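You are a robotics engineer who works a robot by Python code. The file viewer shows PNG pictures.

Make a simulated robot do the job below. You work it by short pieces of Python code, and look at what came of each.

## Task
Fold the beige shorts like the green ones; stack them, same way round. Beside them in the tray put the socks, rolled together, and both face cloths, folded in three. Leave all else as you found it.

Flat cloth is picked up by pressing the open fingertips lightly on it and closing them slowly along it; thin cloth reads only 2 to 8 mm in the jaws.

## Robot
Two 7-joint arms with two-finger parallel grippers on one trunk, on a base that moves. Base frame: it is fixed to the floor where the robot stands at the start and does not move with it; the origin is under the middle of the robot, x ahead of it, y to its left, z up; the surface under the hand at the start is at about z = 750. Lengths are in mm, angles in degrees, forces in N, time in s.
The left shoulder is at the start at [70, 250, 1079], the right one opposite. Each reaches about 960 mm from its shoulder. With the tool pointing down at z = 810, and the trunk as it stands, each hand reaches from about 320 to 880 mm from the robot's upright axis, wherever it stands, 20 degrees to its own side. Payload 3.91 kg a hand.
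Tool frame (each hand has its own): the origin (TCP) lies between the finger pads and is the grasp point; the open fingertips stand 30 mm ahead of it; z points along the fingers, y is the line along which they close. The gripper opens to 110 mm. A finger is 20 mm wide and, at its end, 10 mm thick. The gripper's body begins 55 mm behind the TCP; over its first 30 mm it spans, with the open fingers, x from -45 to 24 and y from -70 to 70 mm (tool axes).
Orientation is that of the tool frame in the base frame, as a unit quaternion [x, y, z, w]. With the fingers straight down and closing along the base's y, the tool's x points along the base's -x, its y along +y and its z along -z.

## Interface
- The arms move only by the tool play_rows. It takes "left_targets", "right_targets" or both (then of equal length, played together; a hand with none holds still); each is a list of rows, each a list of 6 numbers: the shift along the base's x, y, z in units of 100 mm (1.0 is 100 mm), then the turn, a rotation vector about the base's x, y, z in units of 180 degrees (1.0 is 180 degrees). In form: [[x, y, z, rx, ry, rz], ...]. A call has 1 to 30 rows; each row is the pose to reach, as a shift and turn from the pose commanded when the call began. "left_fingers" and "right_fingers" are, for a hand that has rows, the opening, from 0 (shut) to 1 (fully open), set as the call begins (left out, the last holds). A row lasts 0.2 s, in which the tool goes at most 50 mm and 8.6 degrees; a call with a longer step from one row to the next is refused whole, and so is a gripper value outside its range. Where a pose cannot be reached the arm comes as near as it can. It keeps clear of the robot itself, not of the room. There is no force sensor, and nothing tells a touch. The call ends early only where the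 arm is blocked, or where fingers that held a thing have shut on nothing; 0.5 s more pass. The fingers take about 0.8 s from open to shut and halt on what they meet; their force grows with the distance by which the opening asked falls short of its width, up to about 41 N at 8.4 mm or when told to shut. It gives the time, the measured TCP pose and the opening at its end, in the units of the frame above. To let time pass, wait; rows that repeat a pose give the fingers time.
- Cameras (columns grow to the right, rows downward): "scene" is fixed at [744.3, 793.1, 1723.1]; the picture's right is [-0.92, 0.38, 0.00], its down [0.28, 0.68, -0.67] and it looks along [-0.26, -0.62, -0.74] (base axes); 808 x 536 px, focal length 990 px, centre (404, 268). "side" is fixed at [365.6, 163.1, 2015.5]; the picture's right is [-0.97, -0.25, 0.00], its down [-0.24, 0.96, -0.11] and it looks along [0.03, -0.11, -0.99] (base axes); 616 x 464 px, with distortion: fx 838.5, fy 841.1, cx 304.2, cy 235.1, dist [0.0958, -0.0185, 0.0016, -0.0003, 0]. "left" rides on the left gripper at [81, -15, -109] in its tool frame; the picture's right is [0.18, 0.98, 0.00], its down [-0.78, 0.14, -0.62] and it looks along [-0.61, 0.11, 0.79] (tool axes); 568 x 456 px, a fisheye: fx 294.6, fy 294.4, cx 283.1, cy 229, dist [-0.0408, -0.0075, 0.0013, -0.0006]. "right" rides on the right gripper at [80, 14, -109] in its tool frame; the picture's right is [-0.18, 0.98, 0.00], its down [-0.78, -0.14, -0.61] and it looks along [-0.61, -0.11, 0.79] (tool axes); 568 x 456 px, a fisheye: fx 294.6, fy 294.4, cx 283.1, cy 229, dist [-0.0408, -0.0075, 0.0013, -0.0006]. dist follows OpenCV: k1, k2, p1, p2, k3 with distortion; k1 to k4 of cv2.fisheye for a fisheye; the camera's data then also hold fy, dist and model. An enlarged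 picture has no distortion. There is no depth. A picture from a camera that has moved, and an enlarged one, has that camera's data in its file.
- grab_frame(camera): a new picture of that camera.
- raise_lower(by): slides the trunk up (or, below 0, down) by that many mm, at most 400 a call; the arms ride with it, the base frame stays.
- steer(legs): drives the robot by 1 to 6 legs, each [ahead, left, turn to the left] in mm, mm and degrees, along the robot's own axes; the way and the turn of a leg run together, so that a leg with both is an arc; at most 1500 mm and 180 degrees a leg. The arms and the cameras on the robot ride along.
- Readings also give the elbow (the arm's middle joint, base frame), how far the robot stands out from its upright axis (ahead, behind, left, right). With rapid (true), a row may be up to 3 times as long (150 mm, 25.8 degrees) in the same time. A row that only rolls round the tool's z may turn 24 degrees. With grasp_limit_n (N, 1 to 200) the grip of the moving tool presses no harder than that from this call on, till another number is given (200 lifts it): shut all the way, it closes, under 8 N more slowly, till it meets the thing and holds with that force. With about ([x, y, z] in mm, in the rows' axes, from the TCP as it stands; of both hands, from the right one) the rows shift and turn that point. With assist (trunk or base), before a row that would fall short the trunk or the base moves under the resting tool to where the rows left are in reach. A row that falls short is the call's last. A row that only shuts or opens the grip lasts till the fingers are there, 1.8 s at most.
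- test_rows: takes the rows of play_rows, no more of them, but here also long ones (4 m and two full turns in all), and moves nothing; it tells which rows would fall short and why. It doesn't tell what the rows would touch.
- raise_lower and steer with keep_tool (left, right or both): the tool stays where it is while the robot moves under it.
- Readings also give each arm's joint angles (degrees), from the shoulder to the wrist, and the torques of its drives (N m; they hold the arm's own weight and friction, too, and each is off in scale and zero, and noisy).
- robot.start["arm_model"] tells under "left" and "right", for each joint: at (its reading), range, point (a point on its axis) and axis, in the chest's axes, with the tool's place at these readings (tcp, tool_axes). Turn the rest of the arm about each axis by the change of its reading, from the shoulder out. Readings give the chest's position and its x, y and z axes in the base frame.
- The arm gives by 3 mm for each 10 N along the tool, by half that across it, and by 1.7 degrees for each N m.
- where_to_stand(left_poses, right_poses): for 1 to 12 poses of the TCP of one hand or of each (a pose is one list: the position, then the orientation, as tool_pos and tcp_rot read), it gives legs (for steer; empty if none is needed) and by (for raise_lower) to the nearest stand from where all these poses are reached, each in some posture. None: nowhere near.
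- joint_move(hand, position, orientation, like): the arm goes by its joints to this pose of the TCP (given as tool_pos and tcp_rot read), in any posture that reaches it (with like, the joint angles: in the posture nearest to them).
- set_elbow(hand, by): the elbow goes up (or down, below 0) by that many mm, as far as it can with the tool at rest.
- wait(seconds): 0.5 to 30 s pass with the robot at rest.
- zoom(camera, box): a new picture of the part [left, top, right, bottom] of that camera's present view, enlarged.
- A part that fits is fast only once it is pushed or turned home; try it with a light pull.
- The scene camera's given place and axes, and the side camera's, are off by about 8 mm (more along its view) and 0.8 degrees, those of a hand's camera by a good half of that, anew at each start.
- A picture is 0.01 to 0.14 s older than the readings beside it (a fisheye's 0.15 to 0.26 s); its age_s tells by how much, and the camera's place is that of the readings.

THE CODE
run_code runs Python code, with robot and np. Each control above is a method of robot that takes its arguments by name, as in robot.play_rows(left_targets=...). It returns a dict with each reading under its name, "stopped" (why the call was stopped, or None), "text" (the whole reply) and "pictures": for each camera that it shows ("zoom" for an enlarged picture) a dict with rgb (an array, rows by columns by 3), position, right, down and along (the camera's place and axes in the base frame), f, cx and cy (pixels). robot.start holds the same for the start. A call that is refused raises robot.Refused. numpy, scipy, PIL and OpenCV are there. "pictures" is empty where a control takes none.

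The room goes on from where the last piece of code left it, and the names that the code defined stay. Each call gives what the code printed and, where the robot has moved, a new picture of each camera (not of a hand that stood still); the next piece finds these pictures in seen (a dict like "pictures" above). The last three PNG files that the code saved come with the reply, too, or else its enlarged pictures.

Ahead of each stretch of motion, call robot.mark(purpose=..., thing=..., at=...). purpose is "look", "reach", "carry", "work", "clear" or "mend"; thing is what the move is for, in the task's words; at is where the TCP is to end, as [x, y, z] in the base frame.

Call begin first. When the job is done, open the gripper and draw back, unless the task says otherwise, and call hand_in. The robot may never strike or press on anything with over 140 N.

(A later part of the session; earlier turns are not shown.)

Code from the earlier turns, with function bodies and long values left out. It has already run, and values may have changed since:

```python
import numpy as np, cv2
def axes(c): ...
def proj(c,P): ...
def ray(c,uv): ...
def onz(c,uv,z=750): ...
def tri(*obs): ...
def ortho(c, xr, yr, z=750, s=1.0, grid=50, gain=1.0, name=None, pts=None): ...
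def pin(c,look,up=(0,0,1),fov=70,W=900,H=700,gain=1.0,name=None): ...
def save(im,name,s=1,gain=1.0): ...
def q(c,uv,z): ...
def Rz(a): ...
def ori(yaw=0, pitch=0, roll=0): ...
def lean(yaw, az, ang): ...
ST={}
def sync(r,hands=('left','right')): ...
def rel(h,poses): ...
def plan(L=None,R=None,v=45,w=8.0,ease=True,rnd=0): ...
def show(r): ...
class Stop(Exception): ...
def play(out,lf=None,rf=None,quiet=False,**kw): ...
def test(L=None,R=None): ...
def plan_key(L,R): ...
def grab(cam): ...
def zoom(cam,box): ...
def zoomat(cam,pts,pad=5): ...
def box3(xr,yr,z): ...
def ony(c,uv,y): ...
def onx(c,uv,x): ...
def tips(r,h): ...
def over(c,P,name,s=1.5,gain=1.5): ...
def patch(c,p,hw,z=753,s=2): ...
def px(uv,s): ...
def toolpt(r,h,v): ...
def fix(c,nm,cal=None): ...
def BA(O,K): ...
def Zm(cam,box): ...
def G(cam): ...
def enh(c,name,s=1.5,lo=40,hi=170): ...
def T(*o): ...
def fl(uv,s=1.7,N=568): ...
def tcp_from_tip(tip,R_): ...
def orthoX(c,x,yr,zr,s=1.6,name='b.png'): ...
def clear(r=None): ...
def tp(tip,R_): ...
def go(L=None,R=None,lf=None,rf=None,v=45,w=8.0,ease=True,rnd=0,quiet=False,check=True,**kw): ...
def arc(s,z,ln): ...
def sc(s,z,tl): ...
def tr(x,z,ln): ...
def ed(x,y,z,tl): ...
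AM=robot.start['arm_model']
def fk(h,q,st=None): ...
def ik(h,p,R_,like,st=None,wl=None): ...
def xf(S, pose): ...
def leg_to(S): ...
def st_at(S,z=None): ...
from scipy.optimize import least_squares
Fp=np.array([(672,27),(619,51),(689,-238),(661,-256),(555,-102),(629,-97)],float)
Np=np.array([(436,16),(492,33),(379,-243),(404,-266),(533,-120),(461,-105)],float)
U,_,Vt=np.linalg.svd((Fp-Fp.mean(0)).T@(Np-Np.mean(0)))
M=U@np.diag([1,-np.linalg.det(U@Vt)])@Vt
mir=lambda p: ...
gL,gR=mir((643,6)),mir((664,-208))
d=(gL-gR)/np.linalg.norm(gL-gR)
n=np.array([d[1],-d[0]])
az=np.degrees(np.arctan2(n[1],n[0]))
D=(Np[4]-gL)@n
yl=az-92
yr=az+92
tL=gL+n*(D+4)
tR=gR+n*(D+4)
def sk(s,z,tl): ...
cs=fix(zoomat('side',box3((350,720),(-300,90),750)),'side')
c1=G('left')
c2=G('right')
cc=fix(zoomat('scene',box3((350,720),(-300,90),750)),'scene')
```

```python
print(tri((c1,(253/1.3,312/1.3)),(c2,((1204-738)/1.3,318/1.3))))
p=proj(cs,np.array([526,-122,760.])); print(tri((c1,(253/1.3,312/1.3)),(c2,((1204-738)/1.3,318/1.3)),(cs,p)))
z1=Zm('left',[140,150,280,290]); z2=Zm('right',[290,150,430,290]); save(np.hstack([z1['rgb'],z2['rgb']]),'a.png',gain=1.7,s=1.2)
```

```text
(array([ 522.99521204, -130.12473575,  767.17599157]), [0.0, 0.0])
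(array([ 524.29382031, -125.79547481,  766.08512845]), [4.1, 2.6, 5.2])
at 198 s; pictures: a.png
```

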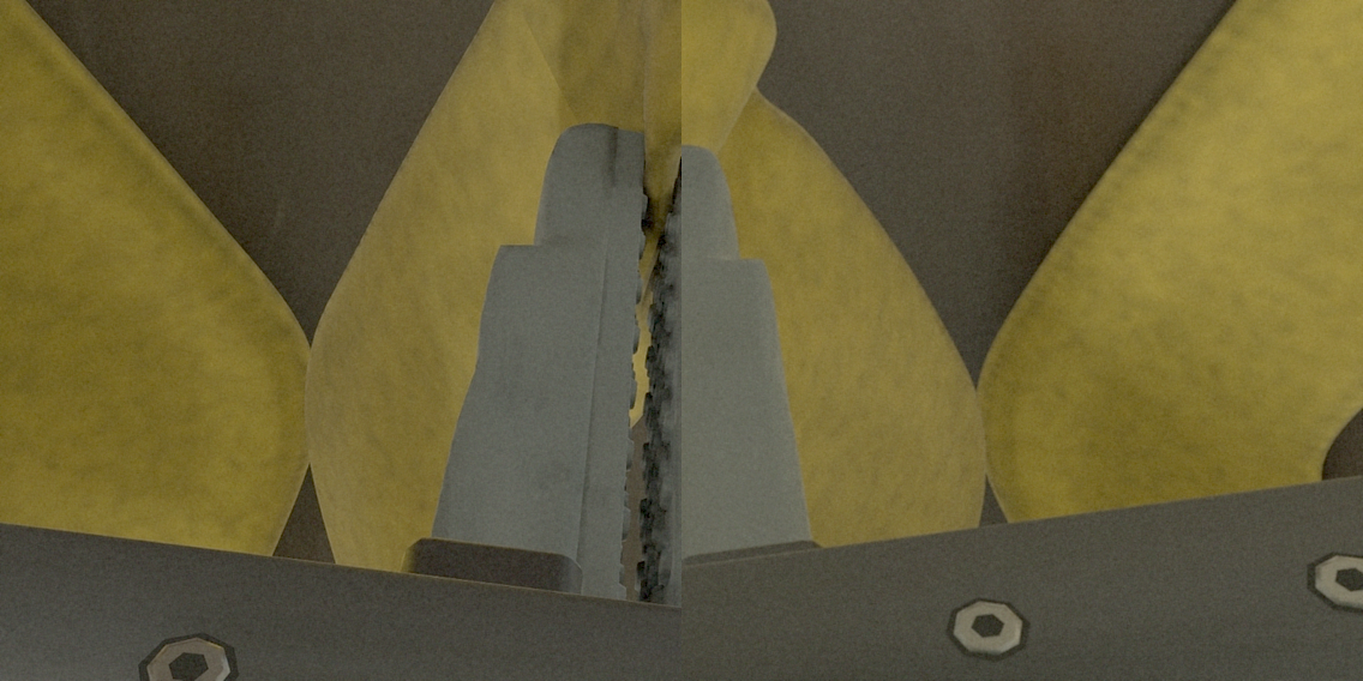

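```python
def skp(pts):
    return dict(L=[tp((*(gL+n*s),z),lean(yl,az,tl)) for s,z,tl in pts],R=[tp((*(gR+n*s),z-1),lean(yr,az,tl)) for s,z,tl in pts])
go(**skp([(D+13,851,35),(85,847,35),(55,838,35),(30,818,35)]),v=18,quiet=True)
c1=G('left'); c2=G('right'); save(np.hstack([c1['rgb'],c2['rgb']]),'a.png',gain=1.5,s=1.3)
cs=fix(zoomat('side',box3((350,720),(-300,90),750)),'side'); ortho(cs,(350,650),(-300,60),z=760,s=2.5,gain=1.6,name='o1.png',pts=[(533,-120,0)])
show(ST)
```

```text
left [472.3 -10.5 843.3] err [-0.9 -1.5  0.7] 0.1 w 2.7 q [76, 13, -119, 112, 26, -73, 15] elb [447, 342, 1155]
right [ 420.9 -219.4  842.8] err [-1.1 -1.5  1.2] 0.3 w 2.0 q [71, 50, -123, 132, 12, -81, 28] elb [334, -526, 1163]
t 199.6 base [1.7, 12.9, 0.7] chest z 1260.2 stopped None
at 200 s; pictures: scene, right, left, side, a.png, o1.png
```

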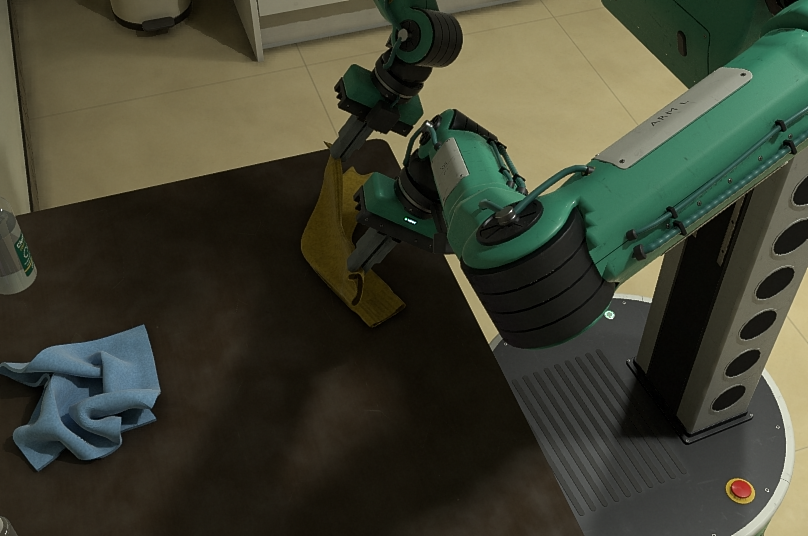

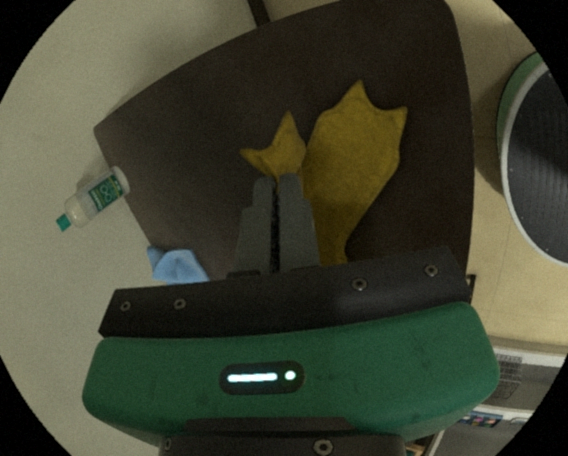

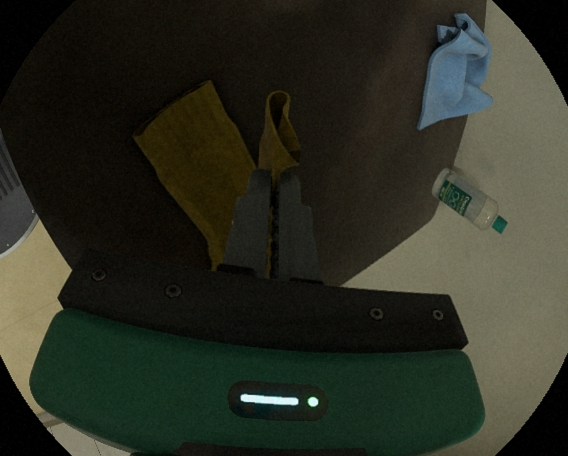

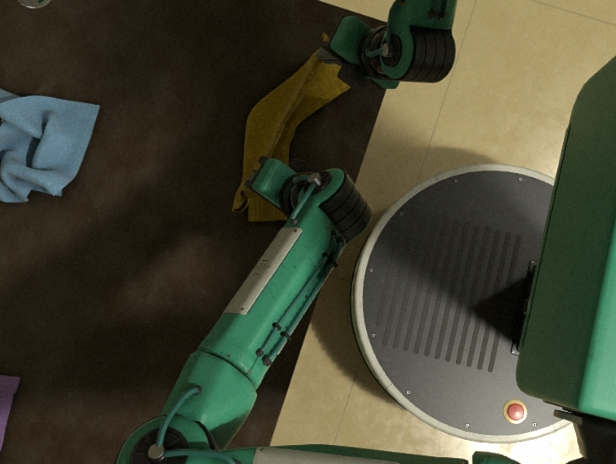

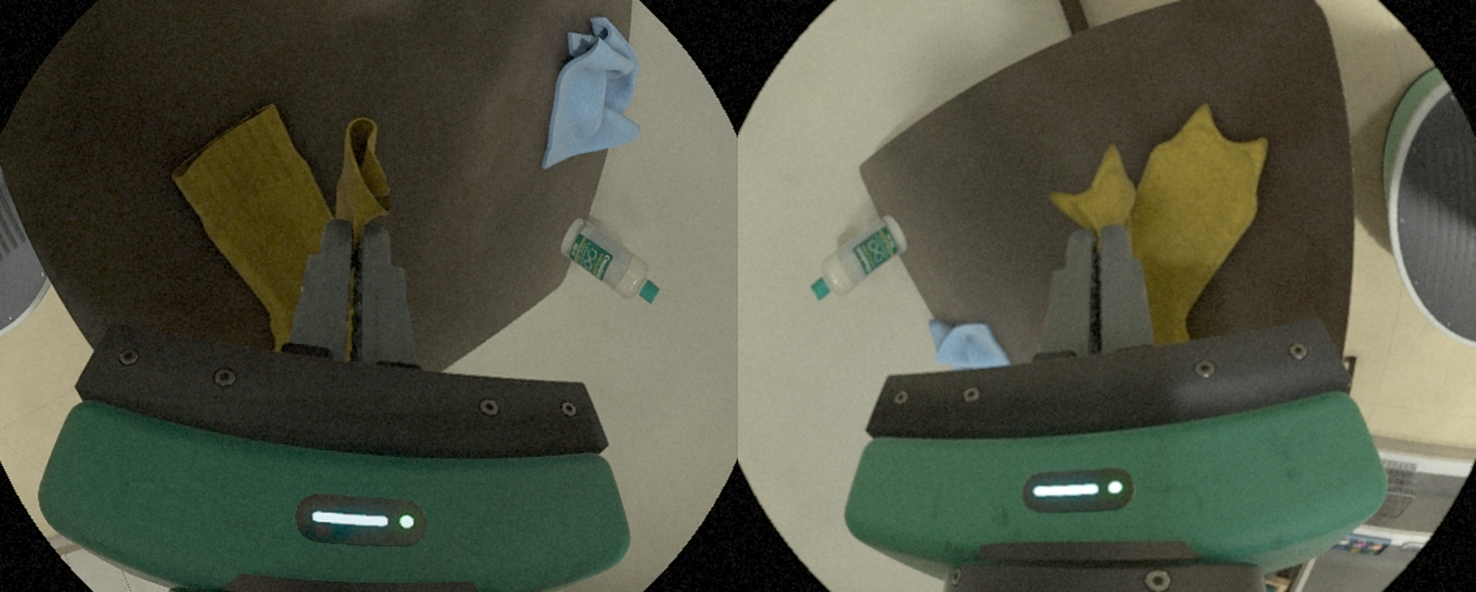

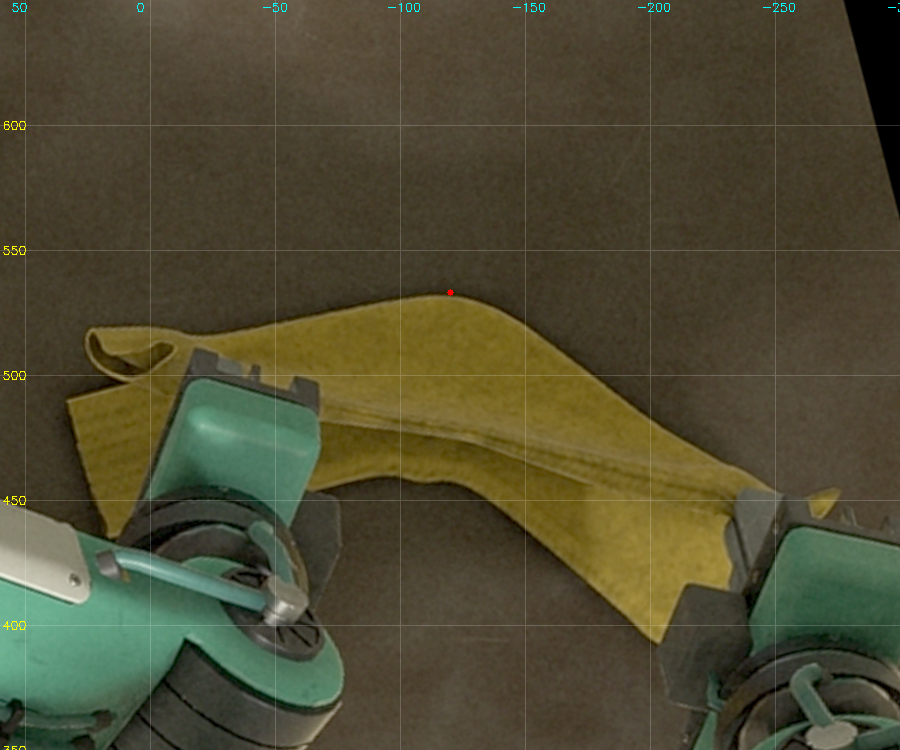

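```python
go(**skp([(12,796,38),(2,772,42)]),v=16,quiet=True)
c1=G('left'); c2=G('right'); save(np.hstack([c1['rgb'],c2['rgb']]),'a.png',gain=1.5,s=1.3)
robot.mark(purpose='clear',thing='far sock',at=[420,5,860])
go(**skp([(2,773,42)]),lf=0.13,rf=0.13,quiet=True)
go(**skp([(-22,782,42),(-35,830,25)]),v=[16,30],rnd=1)
cs=fix(zoomat('side',box3((350,720),(-300,90),750)),'side'); ortho(cs,(350,650),(-300,60),z=760,s=2.5,gain=1.6,name='o1.png',pts=[(*p,0) for p in Np])
c1=G('left'); c2=G('right'); save(np.hstack([c1['rgb'],c2['rgb']]),'b.png',gain=1.5,s=1.3)
```

```text
left [413.3   3.6 858. ] err [-1.2 -1.8  0.8] 0.3 w 14.6 q [76, 14, -118, 119, 36, -76, 14] elb [447, 352, 1161]
right [ 362.9 -205.   855.8] err [-0.4 -1.5 -0.4] 0.5 w 14.0 q [67, 52, -118, 138, 20, -84, 25] elb [318, -534, 1150]
t 203.9 base [1.7, 12.9, 0.7] chest z 1261.2 stopped None
at 204 s; pictures: scene, right, left, side, a.png, o1.png, b.png
```

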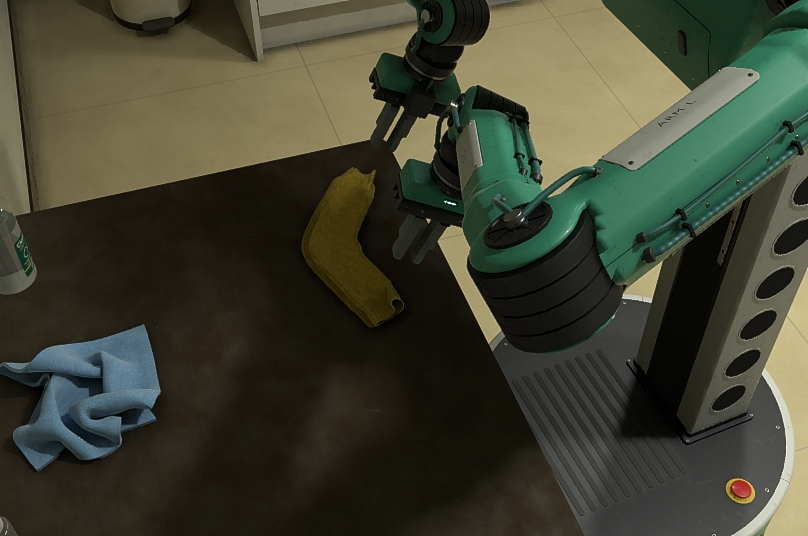

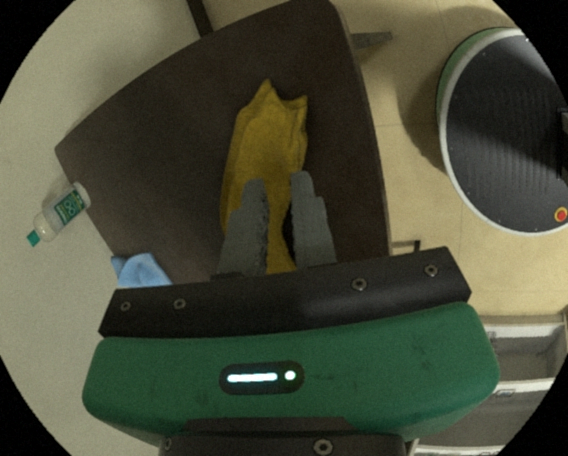

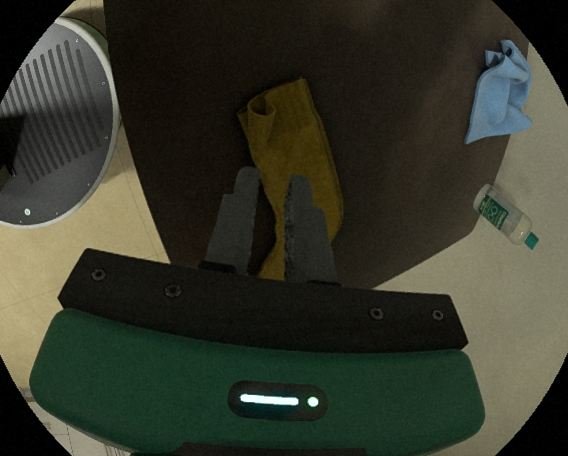

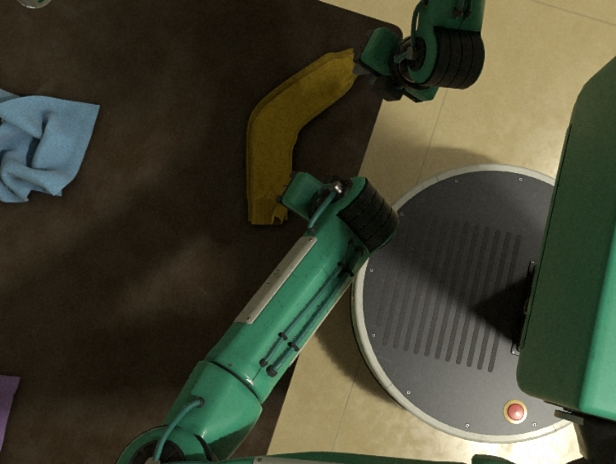

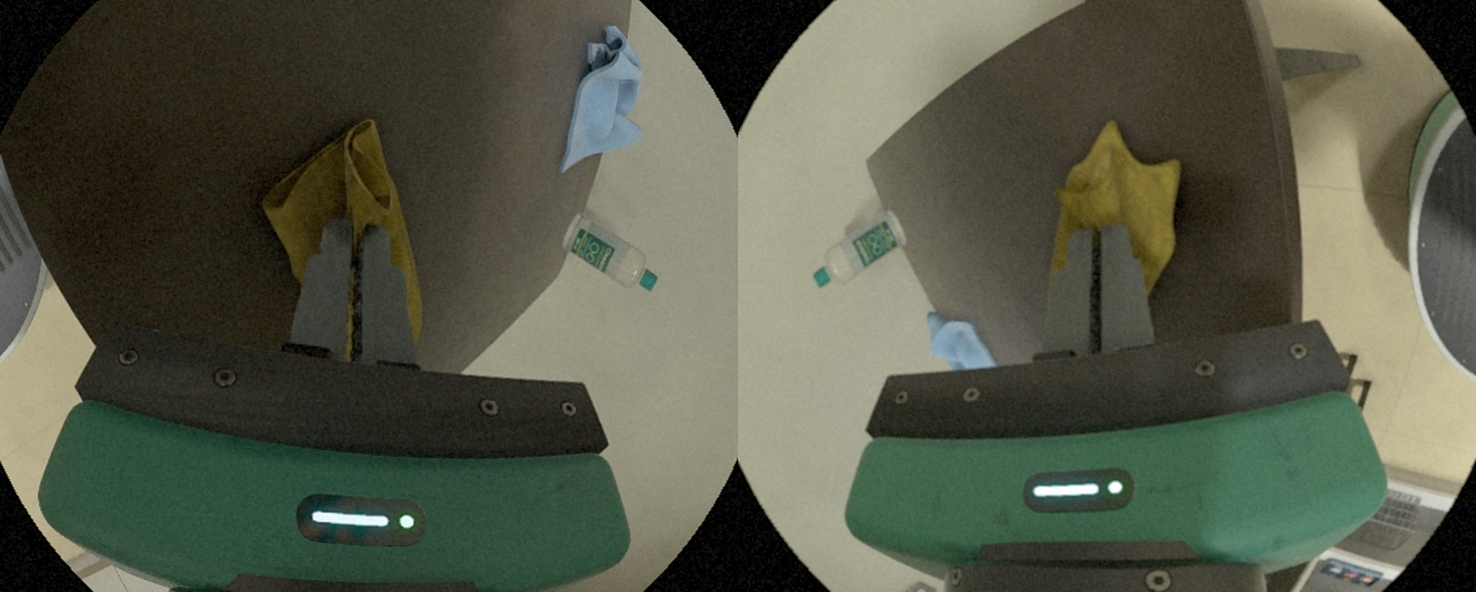

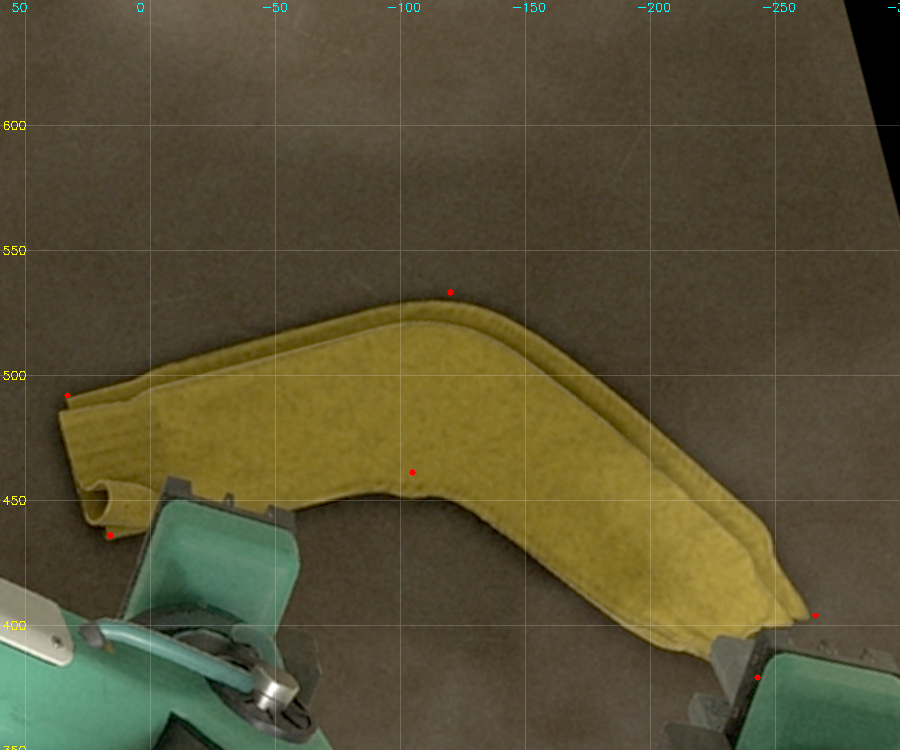

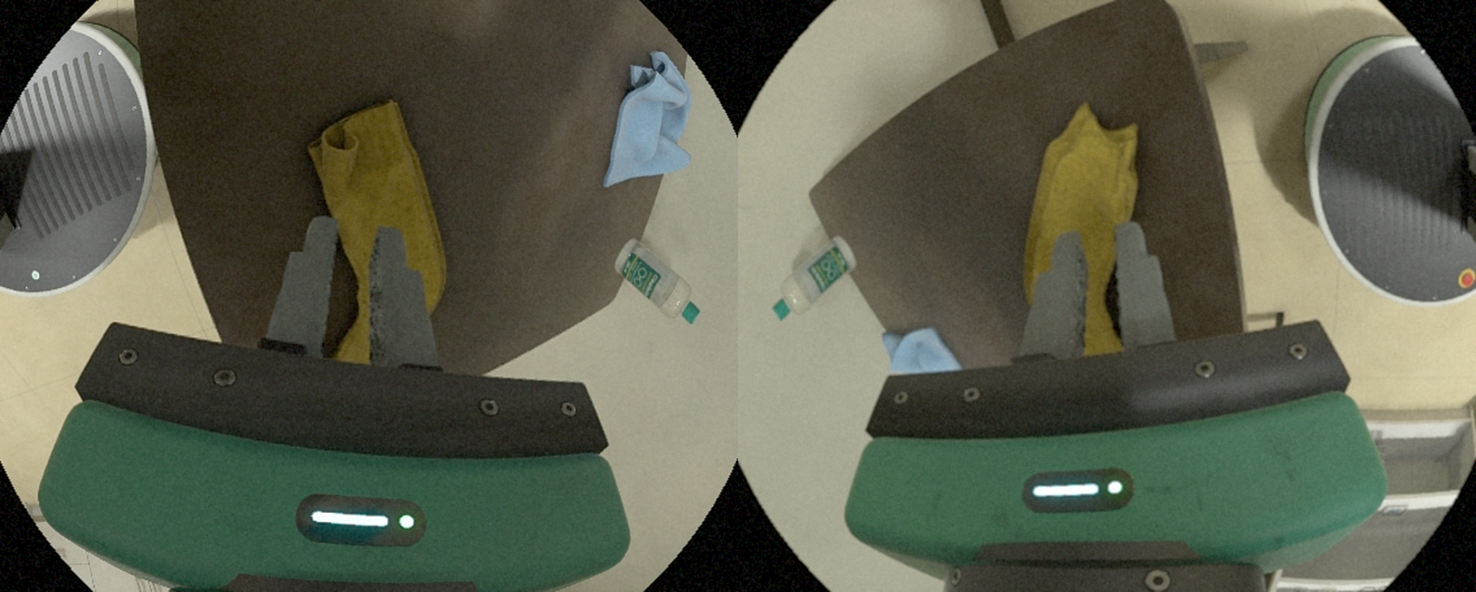

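```python
z=Zm('left',[215,55,335,175]); save(z,'z.png',gain=1.7,s=1.3)
cc=fix(zoomat('scene',box3((420,520),(-40,60),750)),'scene'); save(cc,'z2.png',gain=1.6)
def colin(P,slope,st=None):
    def res(x):
        q=np.r_[x,0,0,0]; a,b,_=fk('right',q,st); return np.r_[a-P,3*(np.degrees(np.arcsin(-b.apply([0,0,1])[2]))-slope)]
    lo,hi=np.array(AM['right']['range'])[:4].T
    s=least_squares(res,[80,50,-100,100],bounds=(lo,hi)); return s.x
for P,slope in [((560,0,930),25),((560,0,930),15),((560,0,950),5),((560,0,930),35)]:
    x=colin(np.array(P,float),slope); a,b,pts=fk('right',np.r_[x,0,0,0]); z_=b.apply([0,0,1]); hd=np.degrees(np.arctan2(z_[1],z_[0]))
    up=np.array([0,0,1.])-z_*z_[2]; up/=np.linalg.norm(up); xx=b.apply([1,0,0])
    ang=np.degrees(np.arctan2(np.cross(up,xx)@z_,up@xx))
    d5=(fk('right',np.r_[x,10,0,0])[1]*b.inv()).as_rotvec()@z_; d7=(fk('right',np.r_[x,0,0,10])[1]*b.inv()).as_rotvec()@z_
    print(P,slope,x.round(),'head',round(hd),'cam angle from up at zero',round(ang),np.degrees([d5,d7]).round(1),pts[3].round())
```

```text
(560, 0, 930) 25 [  75.   40. -110.  105.] head 72 cam angle from up at zero 110 [10. 10.] [ 387. -474. 1173.]
(560, 0, 930) 15 [ 55.  43. -89. 105.] head 67 cam angle from up at zero 121 [10. 10.] [ 334. -489. 1085.]
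(560, 0, 950) 5 [ 37.  41. -69. 106.] head 61 cam angle from up at zero 131 [10. 10.] [ 276. -479. 1012.]
(560, 0, 930) 35 [  91.   33. -127.  105.] head 75 cam angle from up at zero 100 [10. 10.] [ 424. -436. 1254.]
at 204 s; pictures: z.png, z2.png
```

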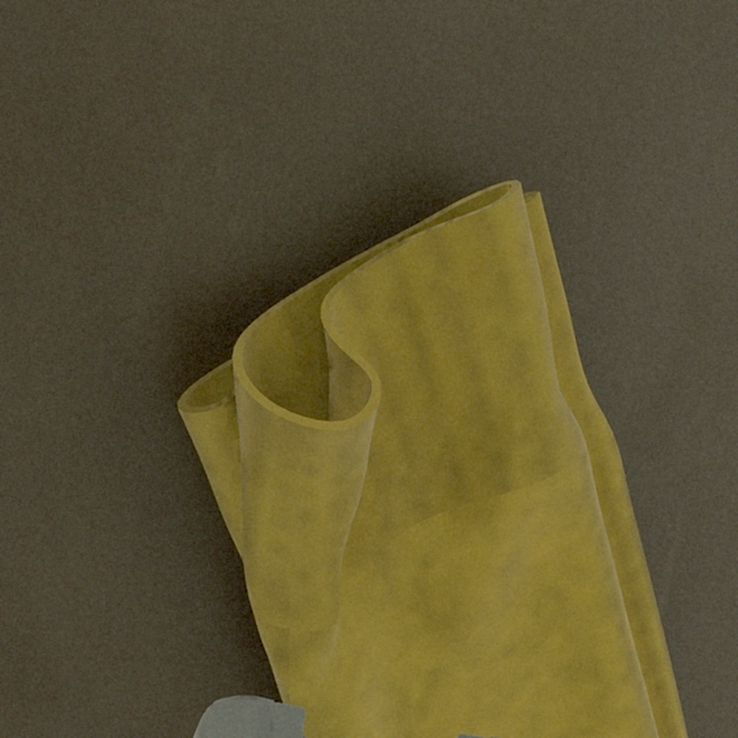

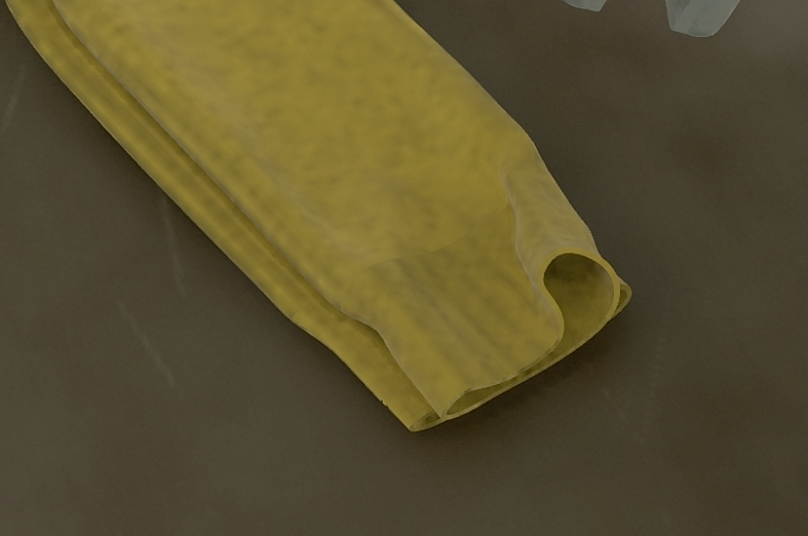

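```python
la=-76.5; ld=np.array([np.cos(np.radians(la)),np.sin(np.radians(la))]); c0=np.array([468,29.])
def cf(s,z,tl): return tp((*(c0+ld*s),z),lean(-166.5,la,tl))
robot.mark(purpose='reach',thing='both socks by the cuffs',at=[469,26,782])
go(L=[cf(5,800,4.5),cf(5,752.5,4.5)],R=[((400,-290,900),lean(78,20,25)),((420,-310,920),lean(78,30,25))],lf=0.38,rf=0.5,v=[40,18])
c1=G('left'); save(c1,'a.png',gain=1.6,s=1.7)
```

```text
left [467.5  24.4 783.4] err [-1.1 -2.   1. ] 0.2 w 41.6 q [82, 12, -126, 98, 72, -50, -72] elb [457, 338, 1196]
right [ 419.9 -311.7  920. ] err [-0.1 -1.7  0. ] 0.3 w 55.4 q [82, 83, -115, 134, 48, -46, -11] elb [151, -628, 1243]
t 206.8 base [1.7, 12.9, 0.7] chest z 1261.5 stopped None
at 207 s; pictures: scene, right, left, side, a.png
```

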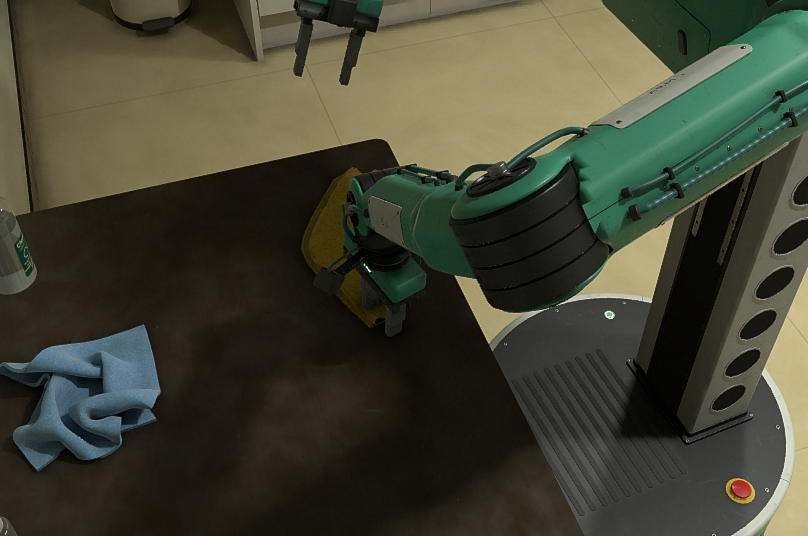

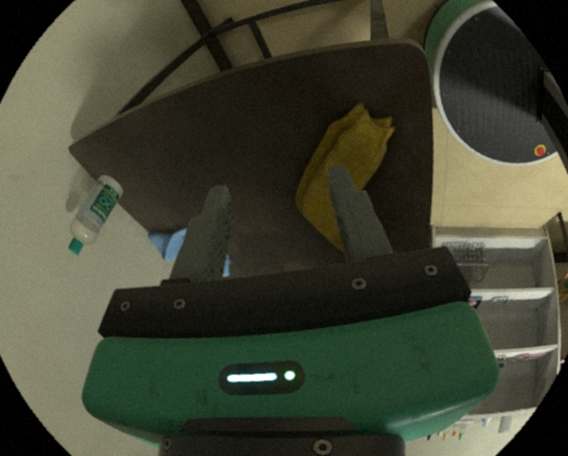

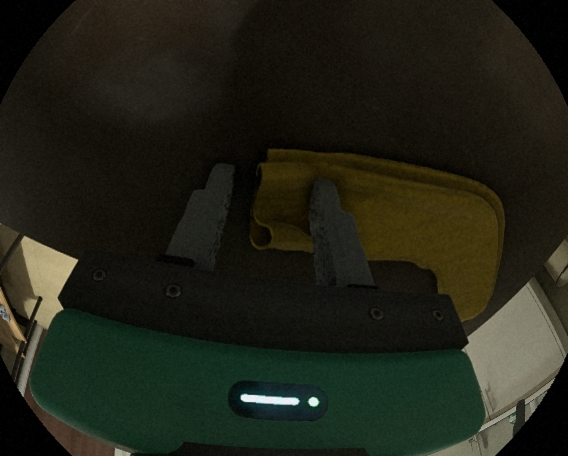

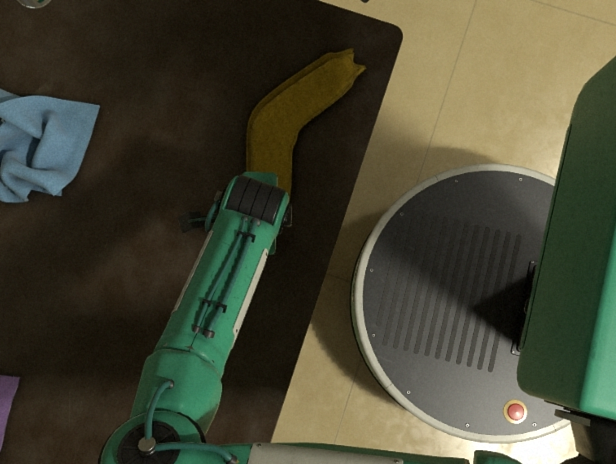

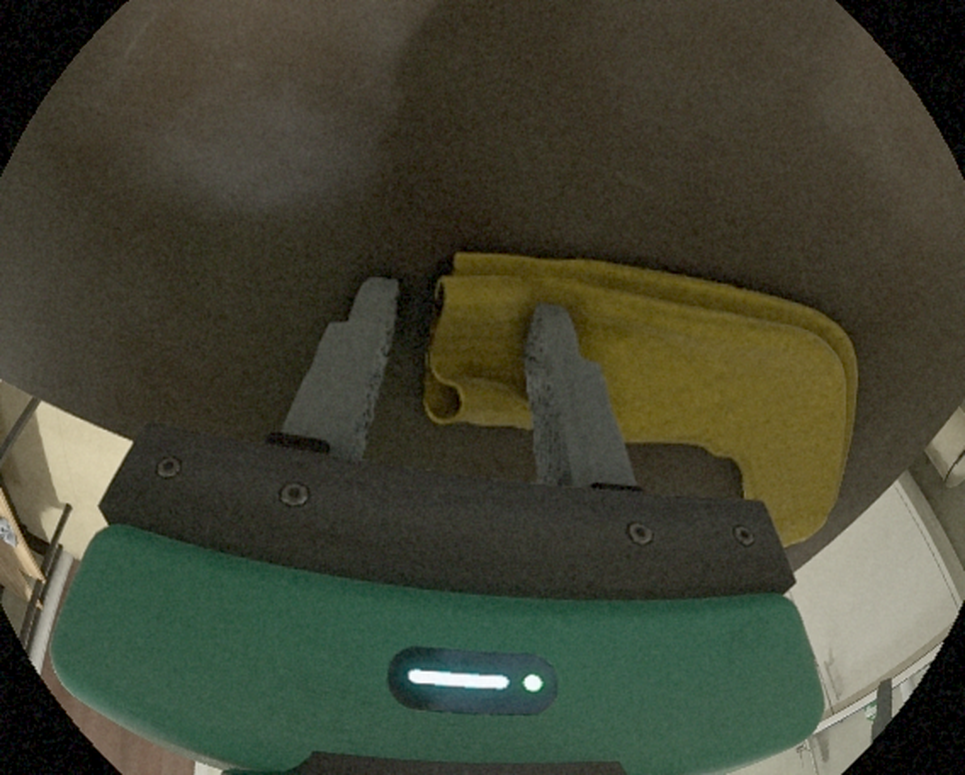

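```python
robot.mark(purpose='work',thing='both socks by the cuffs',at=[472,10,783])
go(L=[cf(9,752.5,5),cf(14,752.5,6),cf(18,752.5,8),cf(21,752.5,11),cf(23,753,14)],lf=0,v=5,w=3,ease=False,grasp_limit_n=35)
c1=G('left')
go(L=[cf(35,800,10)],v=25)
c2=G('left'); save(np.hstack([c1['rgb'],c2['rgb']]),'a.png',gain=1.7,s=1.4)
cc=fix(zoomat('scene',box3((420,540),(-60,60),780)),'scene'); save(cc,'z2.png',gain=1.6)
```

```text
left [470.8  12.2 783.4] err [-0.9 -1.5  1.3] 0.2 w 4.1 q [80, 15, -125, 100, 66, -42, -71] elb [450, 360, 1183]
right [ 419.7 -311.8  919.8] err [-0.3 -1.8 -0.2] 0.3 w 55.4 q [82, 83, -115, 134, 48, -46, -11] elb [151, -628, 1243]
t 208.2 base [1.7, 12.9, 0.7] chest z 1261.4 stopped None
left [474.4  -1.4 830.4] err [-0.6 -1.4  0.9] 0.3 w 4.1 q [85, 13, -122, 101, 73, -49, -72] elb [458, 346, 1216]
right [ 419.7 -311.9  919.8] err [-0.3 -1.9 -0.2] 0.3 w 55.4 q [82, 83, -115, 134, 48, -46, -11] elb [151, -628, 1243]
t 209.1 base [1.7, 12.9, 0.7] chest z 1261.3 stopped None
at 209 s; pictures: scene, left, side, a.png, z2.png
```

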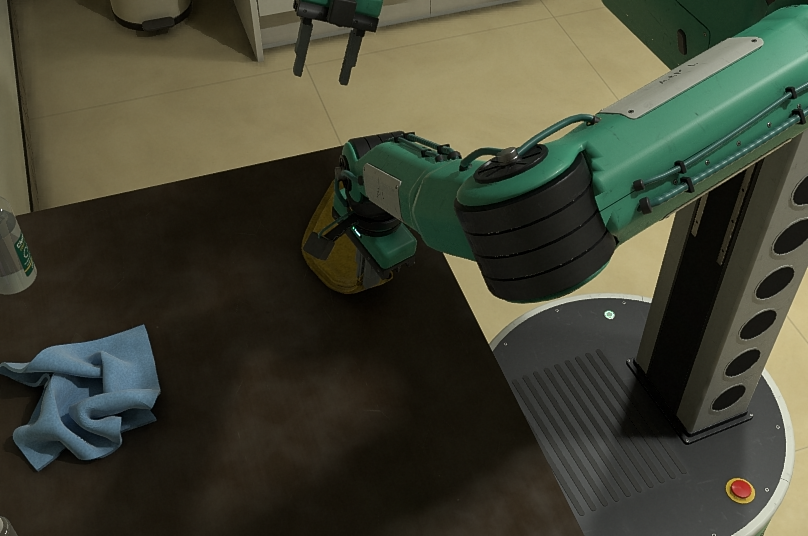

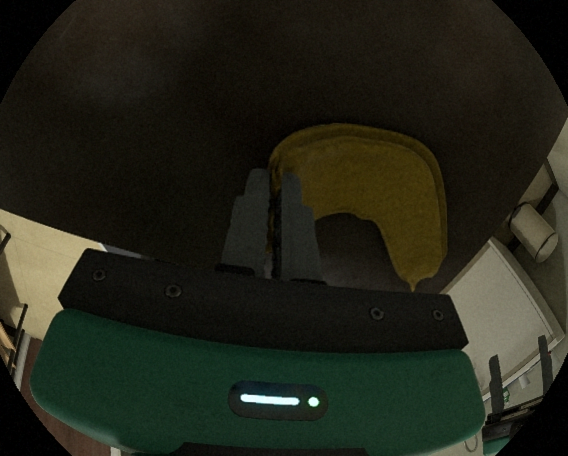

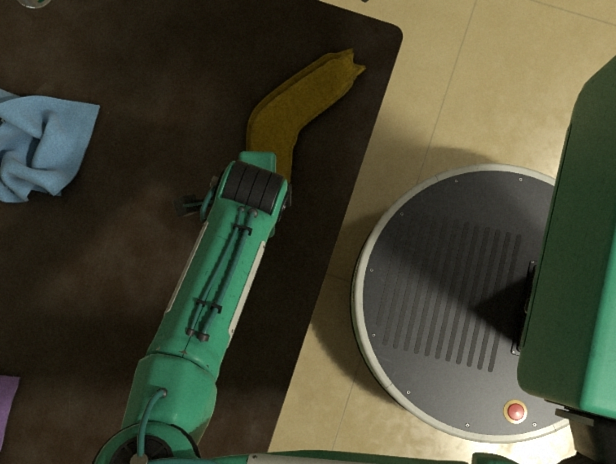

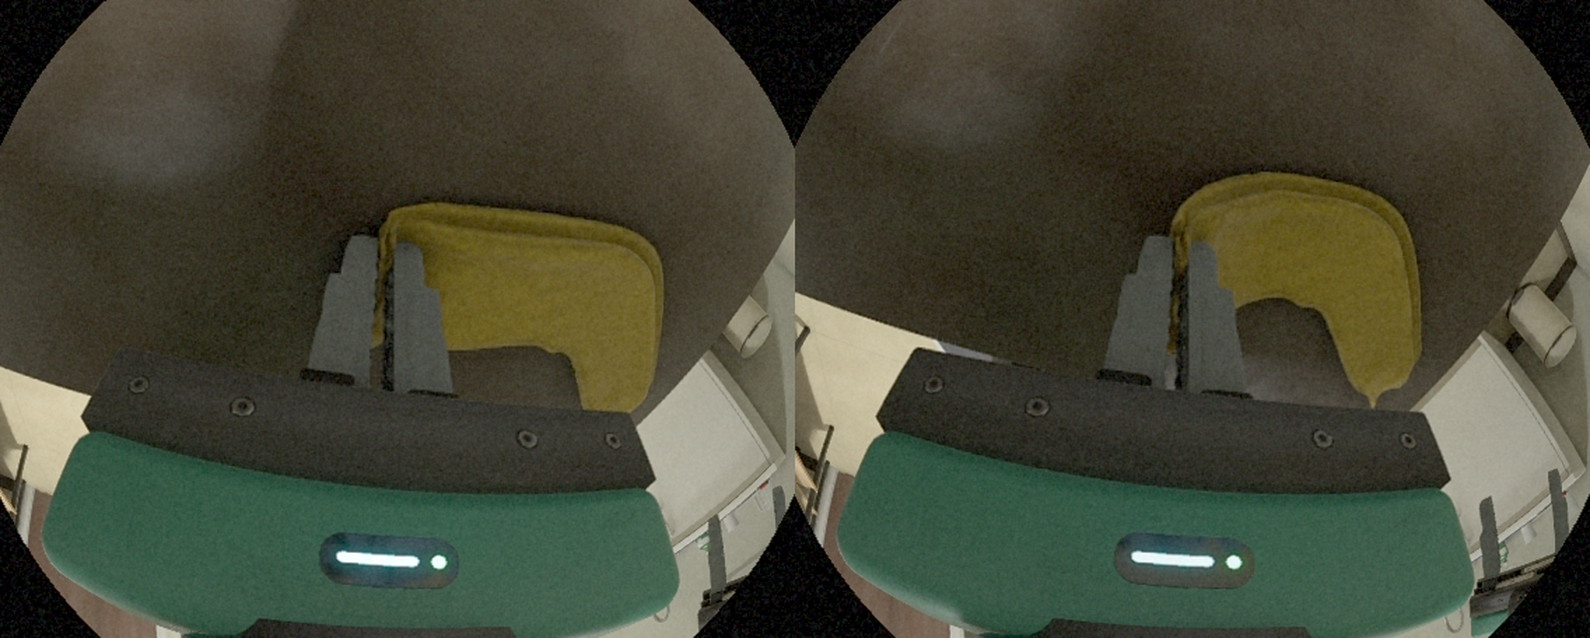

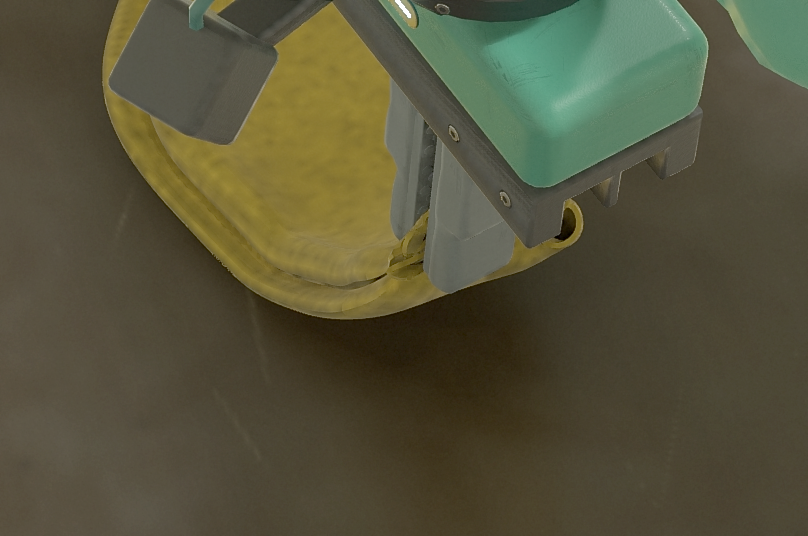

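```python
PA=np.array([560,0,930.]); x4=colin(PA,25); qA=np.r_[x4,-140,0,-150]; pA,RA,_=fk('right',qA); zA=RA.apply([0,0,1]); hd=np.degrees(np.arctan2(zA[1],zA[0])); uh=np.array([np.cos(np.radians(hd)),np.sin(np.radians(hd)),0])
print(pA,hd,RA.as_matrix().round(2))
Bt=PA+uh*21.6+[0,0,239]; RB=lean(hd-180,hd,27)
robot.mark(purpose='carry',thing='both socks, to hang for rolling',at=list(Bt+uh*65))
go(L=[tp((480,-70,920),lean(-160,20,8)),tp((500,-80,1030),lean(-145,35,20)),tp((555,20,1140),lean(-120,60,27)),tp(Bt+uh*65,RB)],v=[40,40,35,25],rnd=2)
robot.mark(purpose='reach',thing='toes of both socks',at=list(PA))
r=robot.joint_move(hand='right',position=list(pA),orientation=list(RA.as_quat()),like=list(qA)); sync(r,('right',)); show(r); print(r['text'][:300])
```

```text
[5.60091304e+02 1.10016127e-02 9.30082518e+02] 72.13684075067835 [[-0.13 -0.95  0.28]
 [-0.4   0.31  0.86]
 [-0.91  0.   -0.42]]
left [ 582.2   68.4 1196.3] err [-0.2 -1.1  0.6] 0.1 w 3.8 q [120, 10, -112, 92, 104, -97, -36] elb [417, 323, 1451]
right [ 419.7 -311.5  919.9] err [-0.3 -1.5 -0.1] 0.3 w 55.4 q [82, 83, -115, 134, 48, -46, -11] elb [151, -628, 1243]
t 212.4 base [1.7, 12.9, 0.7] chest z 1261.5 stopped None
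left [ 582.1   67.9 1196.1] err [-0.3 -1.6  0.4] 0.2 w 3.8 q [120, 10, -112, 92, 104, -97, -36] elb [417, 322, 1451]
right [560.8  -0.  929.7] err [0. 0. 0.] 0.0 w 55.4 q [75, 41, -110, 105, -144, 1, -147] elb [384, -476, 1171]
t 217.4 base [1.7, 12.9, 0.7] chest z 1261.0 stopped None
t: 217.4
left_tool_pos: [582.1, 67.9, 1196.1]
left_tcp_rot: [0.786, 0.571, 0.19, -0.138]
left_gripper_width: 3.8
left_joint angles: [119.6, 10.0, -111.5, 91.6, 103.6, -97.3, -35.7]
left_joint torques: [24.52, 1.75, 7.28, -3.95, -0.04, -0.44, 0.25]
left_elbow: [417.0, 321.9, 1451.0]
right_tool_pos: [
at 218 s; pictures: scene, right, left, side
```

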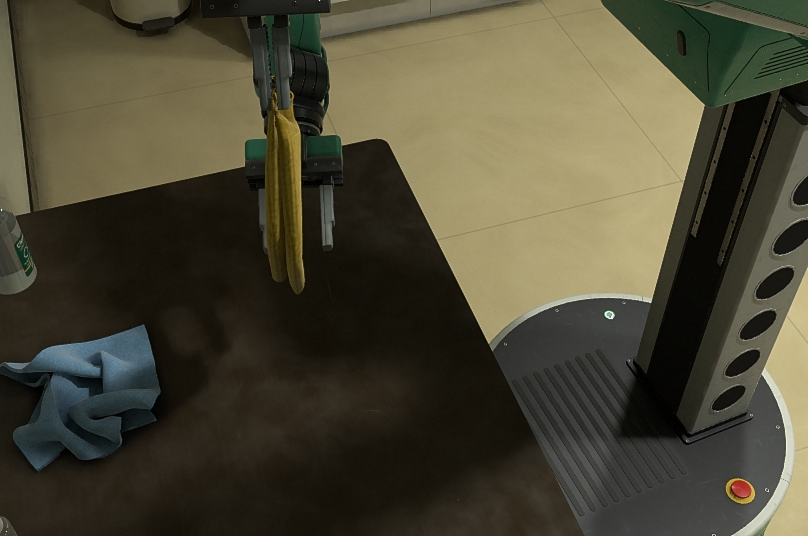

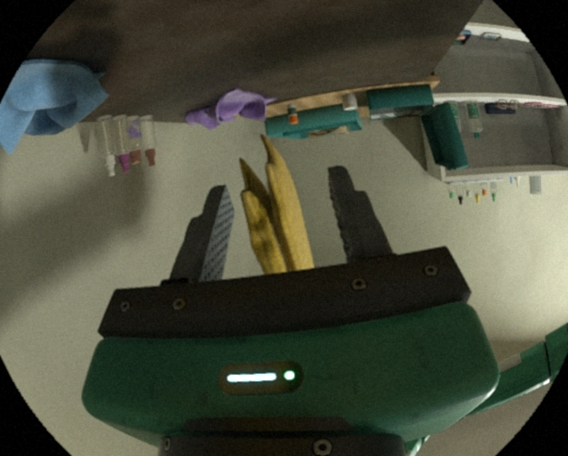

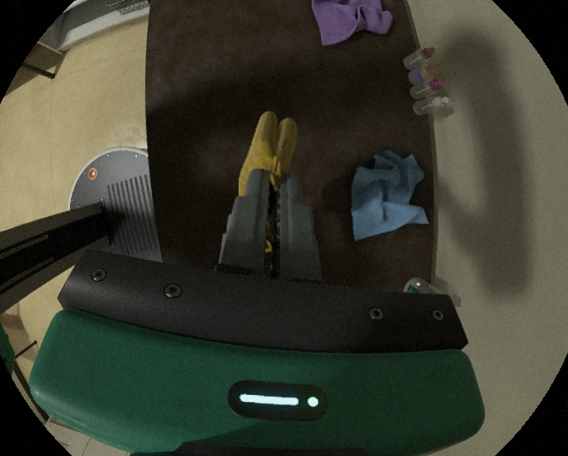

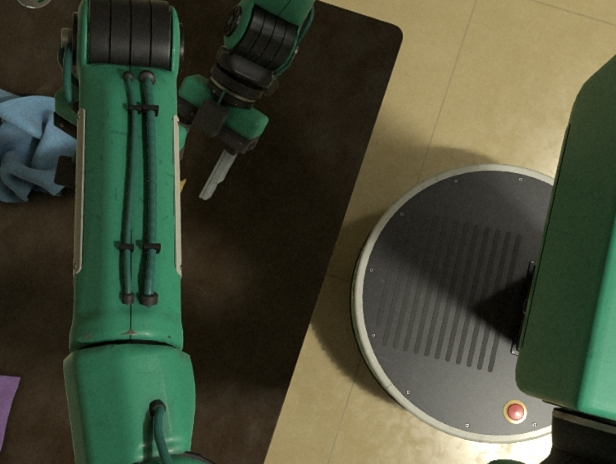

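```python
zr=Zm('right',[200,110,380,290]); zs=Zm('scene',[200,70,380,320])
# flat outline (upper sock) -> hanging plane
OUT=np.array([(436,16),(461,-95),(455,-130),(393,-205),(379,-243),(396,-246),(404,-266),(440,-250),(515,-155),(533,-120),(527,-85),(492,33)],float)
def hang(P,Btip,rot=0):
    d_=(np.array(P,float)-[473,5]); u=d_@n; v=d_@d; a=np.radians(rot); u,v=u*np.cos(a)-v*np.sin(a),u*np.sin(a)+v*np.cos(a)
    return Btip+np.outer(u,uh)+np.outer(v,[0,0,1])
def ov(c,P,col=(255,0,0),im=None):
    im=(255*(c['rgb']/255.)**(1/1.4)).astype(np.uint8).copy() if im is None else im
    for i,q in enumerate(proj(c,P)): cv2.circle(im,tuple(int(t) for t in q),3,col,-1); cv2.putText(im,str(i),(int(q[0])+5,int(q[1])),0,0.4,col,1)
    return im
H=hang(OUT,Bt+uh*65)
save(ov(zr,H),'a.png',s=1.5); save(ov(zs,H),'b.png',s=1.3)
print(RA.inv().apply(H-pA).round())
```

```text
[[-239.    0.  -58.]
 [-168.    0.   31.]
 [-137.    0.   48.]
 [ -39.    0.   47.]
 [  -1.    0.   60.]
 [  -9.    0.   75.]
 [   1.    0.   93.]
 [ -34.    0.  111.]
 [-155.    0.  110.]
 [-193.    0.  103.]
 [-217.    0.   76.]
 [-287.    1.  -25.]]
at 218 s; pictures: a.png, b.png
```

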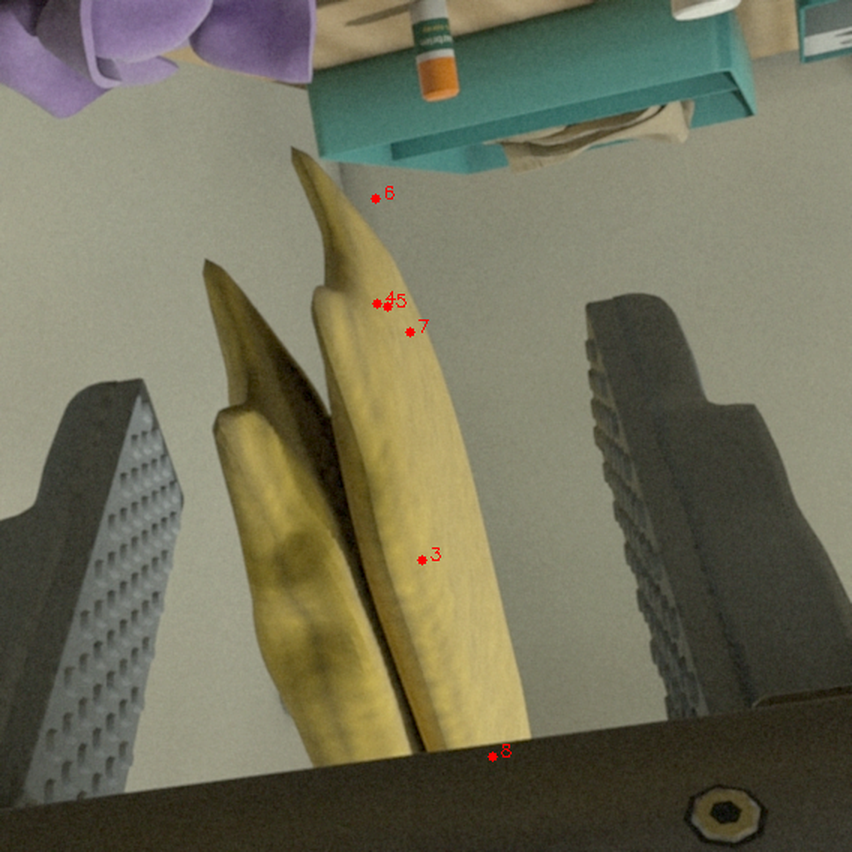

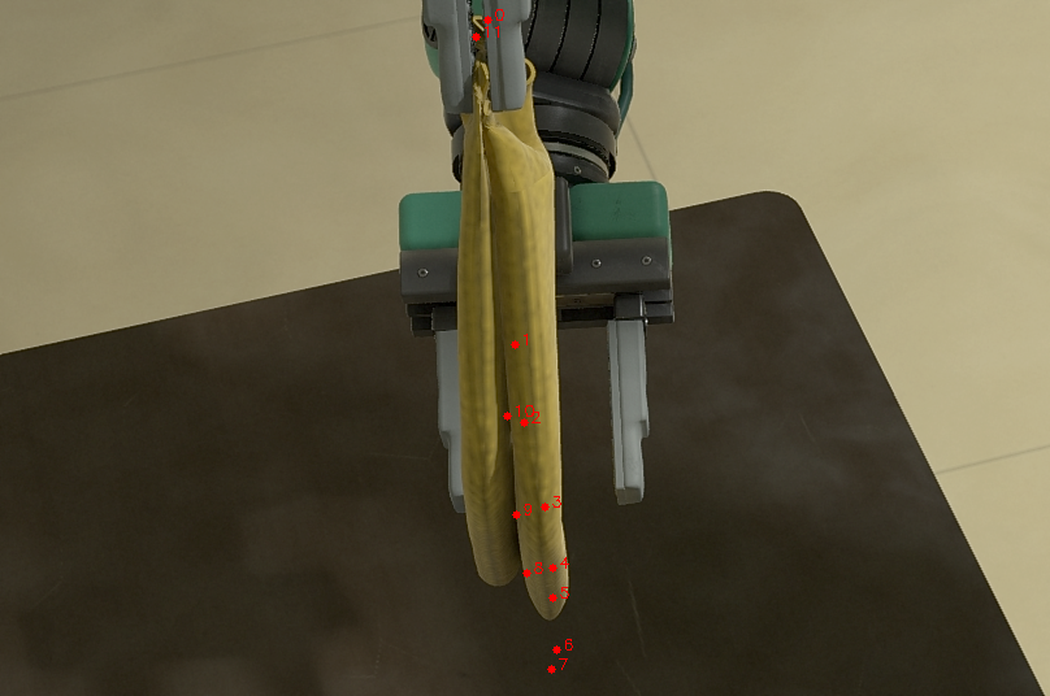

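```python
wh=np.cross([0,0,1],uh)
def fit(e6,e4,bot,Bp,zr,zs):
    def model(x): return hang(OUT,Bp+uh*x[1]+np.array([0,0,x[2]])+wh*x[3],x[0])
    def res(x):
        H=model(x); a=proj(zr,H[[6,4]])-np.array([e6,e4]); b=proj(zs,H)[:,1].max()-bot
        return np.r_[a.ravel()/5,b/3,x[1]/6,x[2]/8]
    s=least_squares(res,[0,0,0,0]); return s.x,s.fun,model(s.x)
for e6,e4,b in [((292,149),(318,290),620),((206,260),(220,415),586)]:
    x,f,H=fit(np.array(e6)/1.5,np.array(e4)/1.5,b/1.3,Bt+uh*65,zr,zs); print(x.round(1),f.round(1)); print(RA.inv().apply(H-pA).round().astype(int).tolist())
```

```text
[-7.1 -3.4 -9.  -5.1] [ 2.  -0.7 -1.7  0.9  0.4 -0.6 -1.1]
[[-233, -5, -59], [-152, -5, 20], [-119, -5, 34], [-23, -5, 20], [17, -5, 28], [10, -5, 44], [23, -5, 62], [-9, -5, 84], [-129, -5, 98], [-169, -5, 95], [-195, -5, 71], [-277, -5, -20]]
[ -8.4  -5.8   2.2 -18. ] [ 2.  -1.4 -1.6  1.6  0.9 -1.   0.3]
[[-243, -17, -66], [-160, -18, 12], [-127, -18, 24], [-31, -18, 9], [9, -18, 16], [3, -18, 32], [16, -18, 49], [-16, -18, 72], [-136, -18, 88], [-175, -18, 86], [-202, -18, 63], [-286, -17, -27]]
at 218 s; pictures: none, as the robot has not moved
```

```python
B1=Bt+uh*65+RA.apply([17,11,-25])
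robot.mark(purpose='carry',thing='toes of both socks into the right hand',at=list(tp(B1,RB)[0]))
go(L=[tp(B1,RB)],v=10)
zr=Zm('right',[200,70,380,290]); zs=Zm('scene',[200,70,380,320])
save(ov(zr,hang(OUT,B1-uh*4+[0,0,-4]-wh*11,-7.7)),'a.png',s=1.5); save(ov(zs,hang(OUT,B1-uh*4+[0,0,-4]-wh*11,-7.7)),'b.png',s=1.3)
```

```text
left [ 562.    43.  1191.1] err [-0.7 -1.4  0.2] 0.2 w 3.8 q [120, 7, -111, 93, 105, -97, -32] elb [417, 303, 1454]
right [ 5.609e+02 -1.000e-01  9.299e+02] err [ 0.1 -0.1  0.2] 0.2 w 55.4 q [75, 41, -110, 106, -144, 1, -147] elb [384, -476, 1171]
t 219.9 base [1.7, 12.9, 0.7] chest z 1260.3 stopped None
at 220 s; pictures: scene, left, side, a.png, b.png
```

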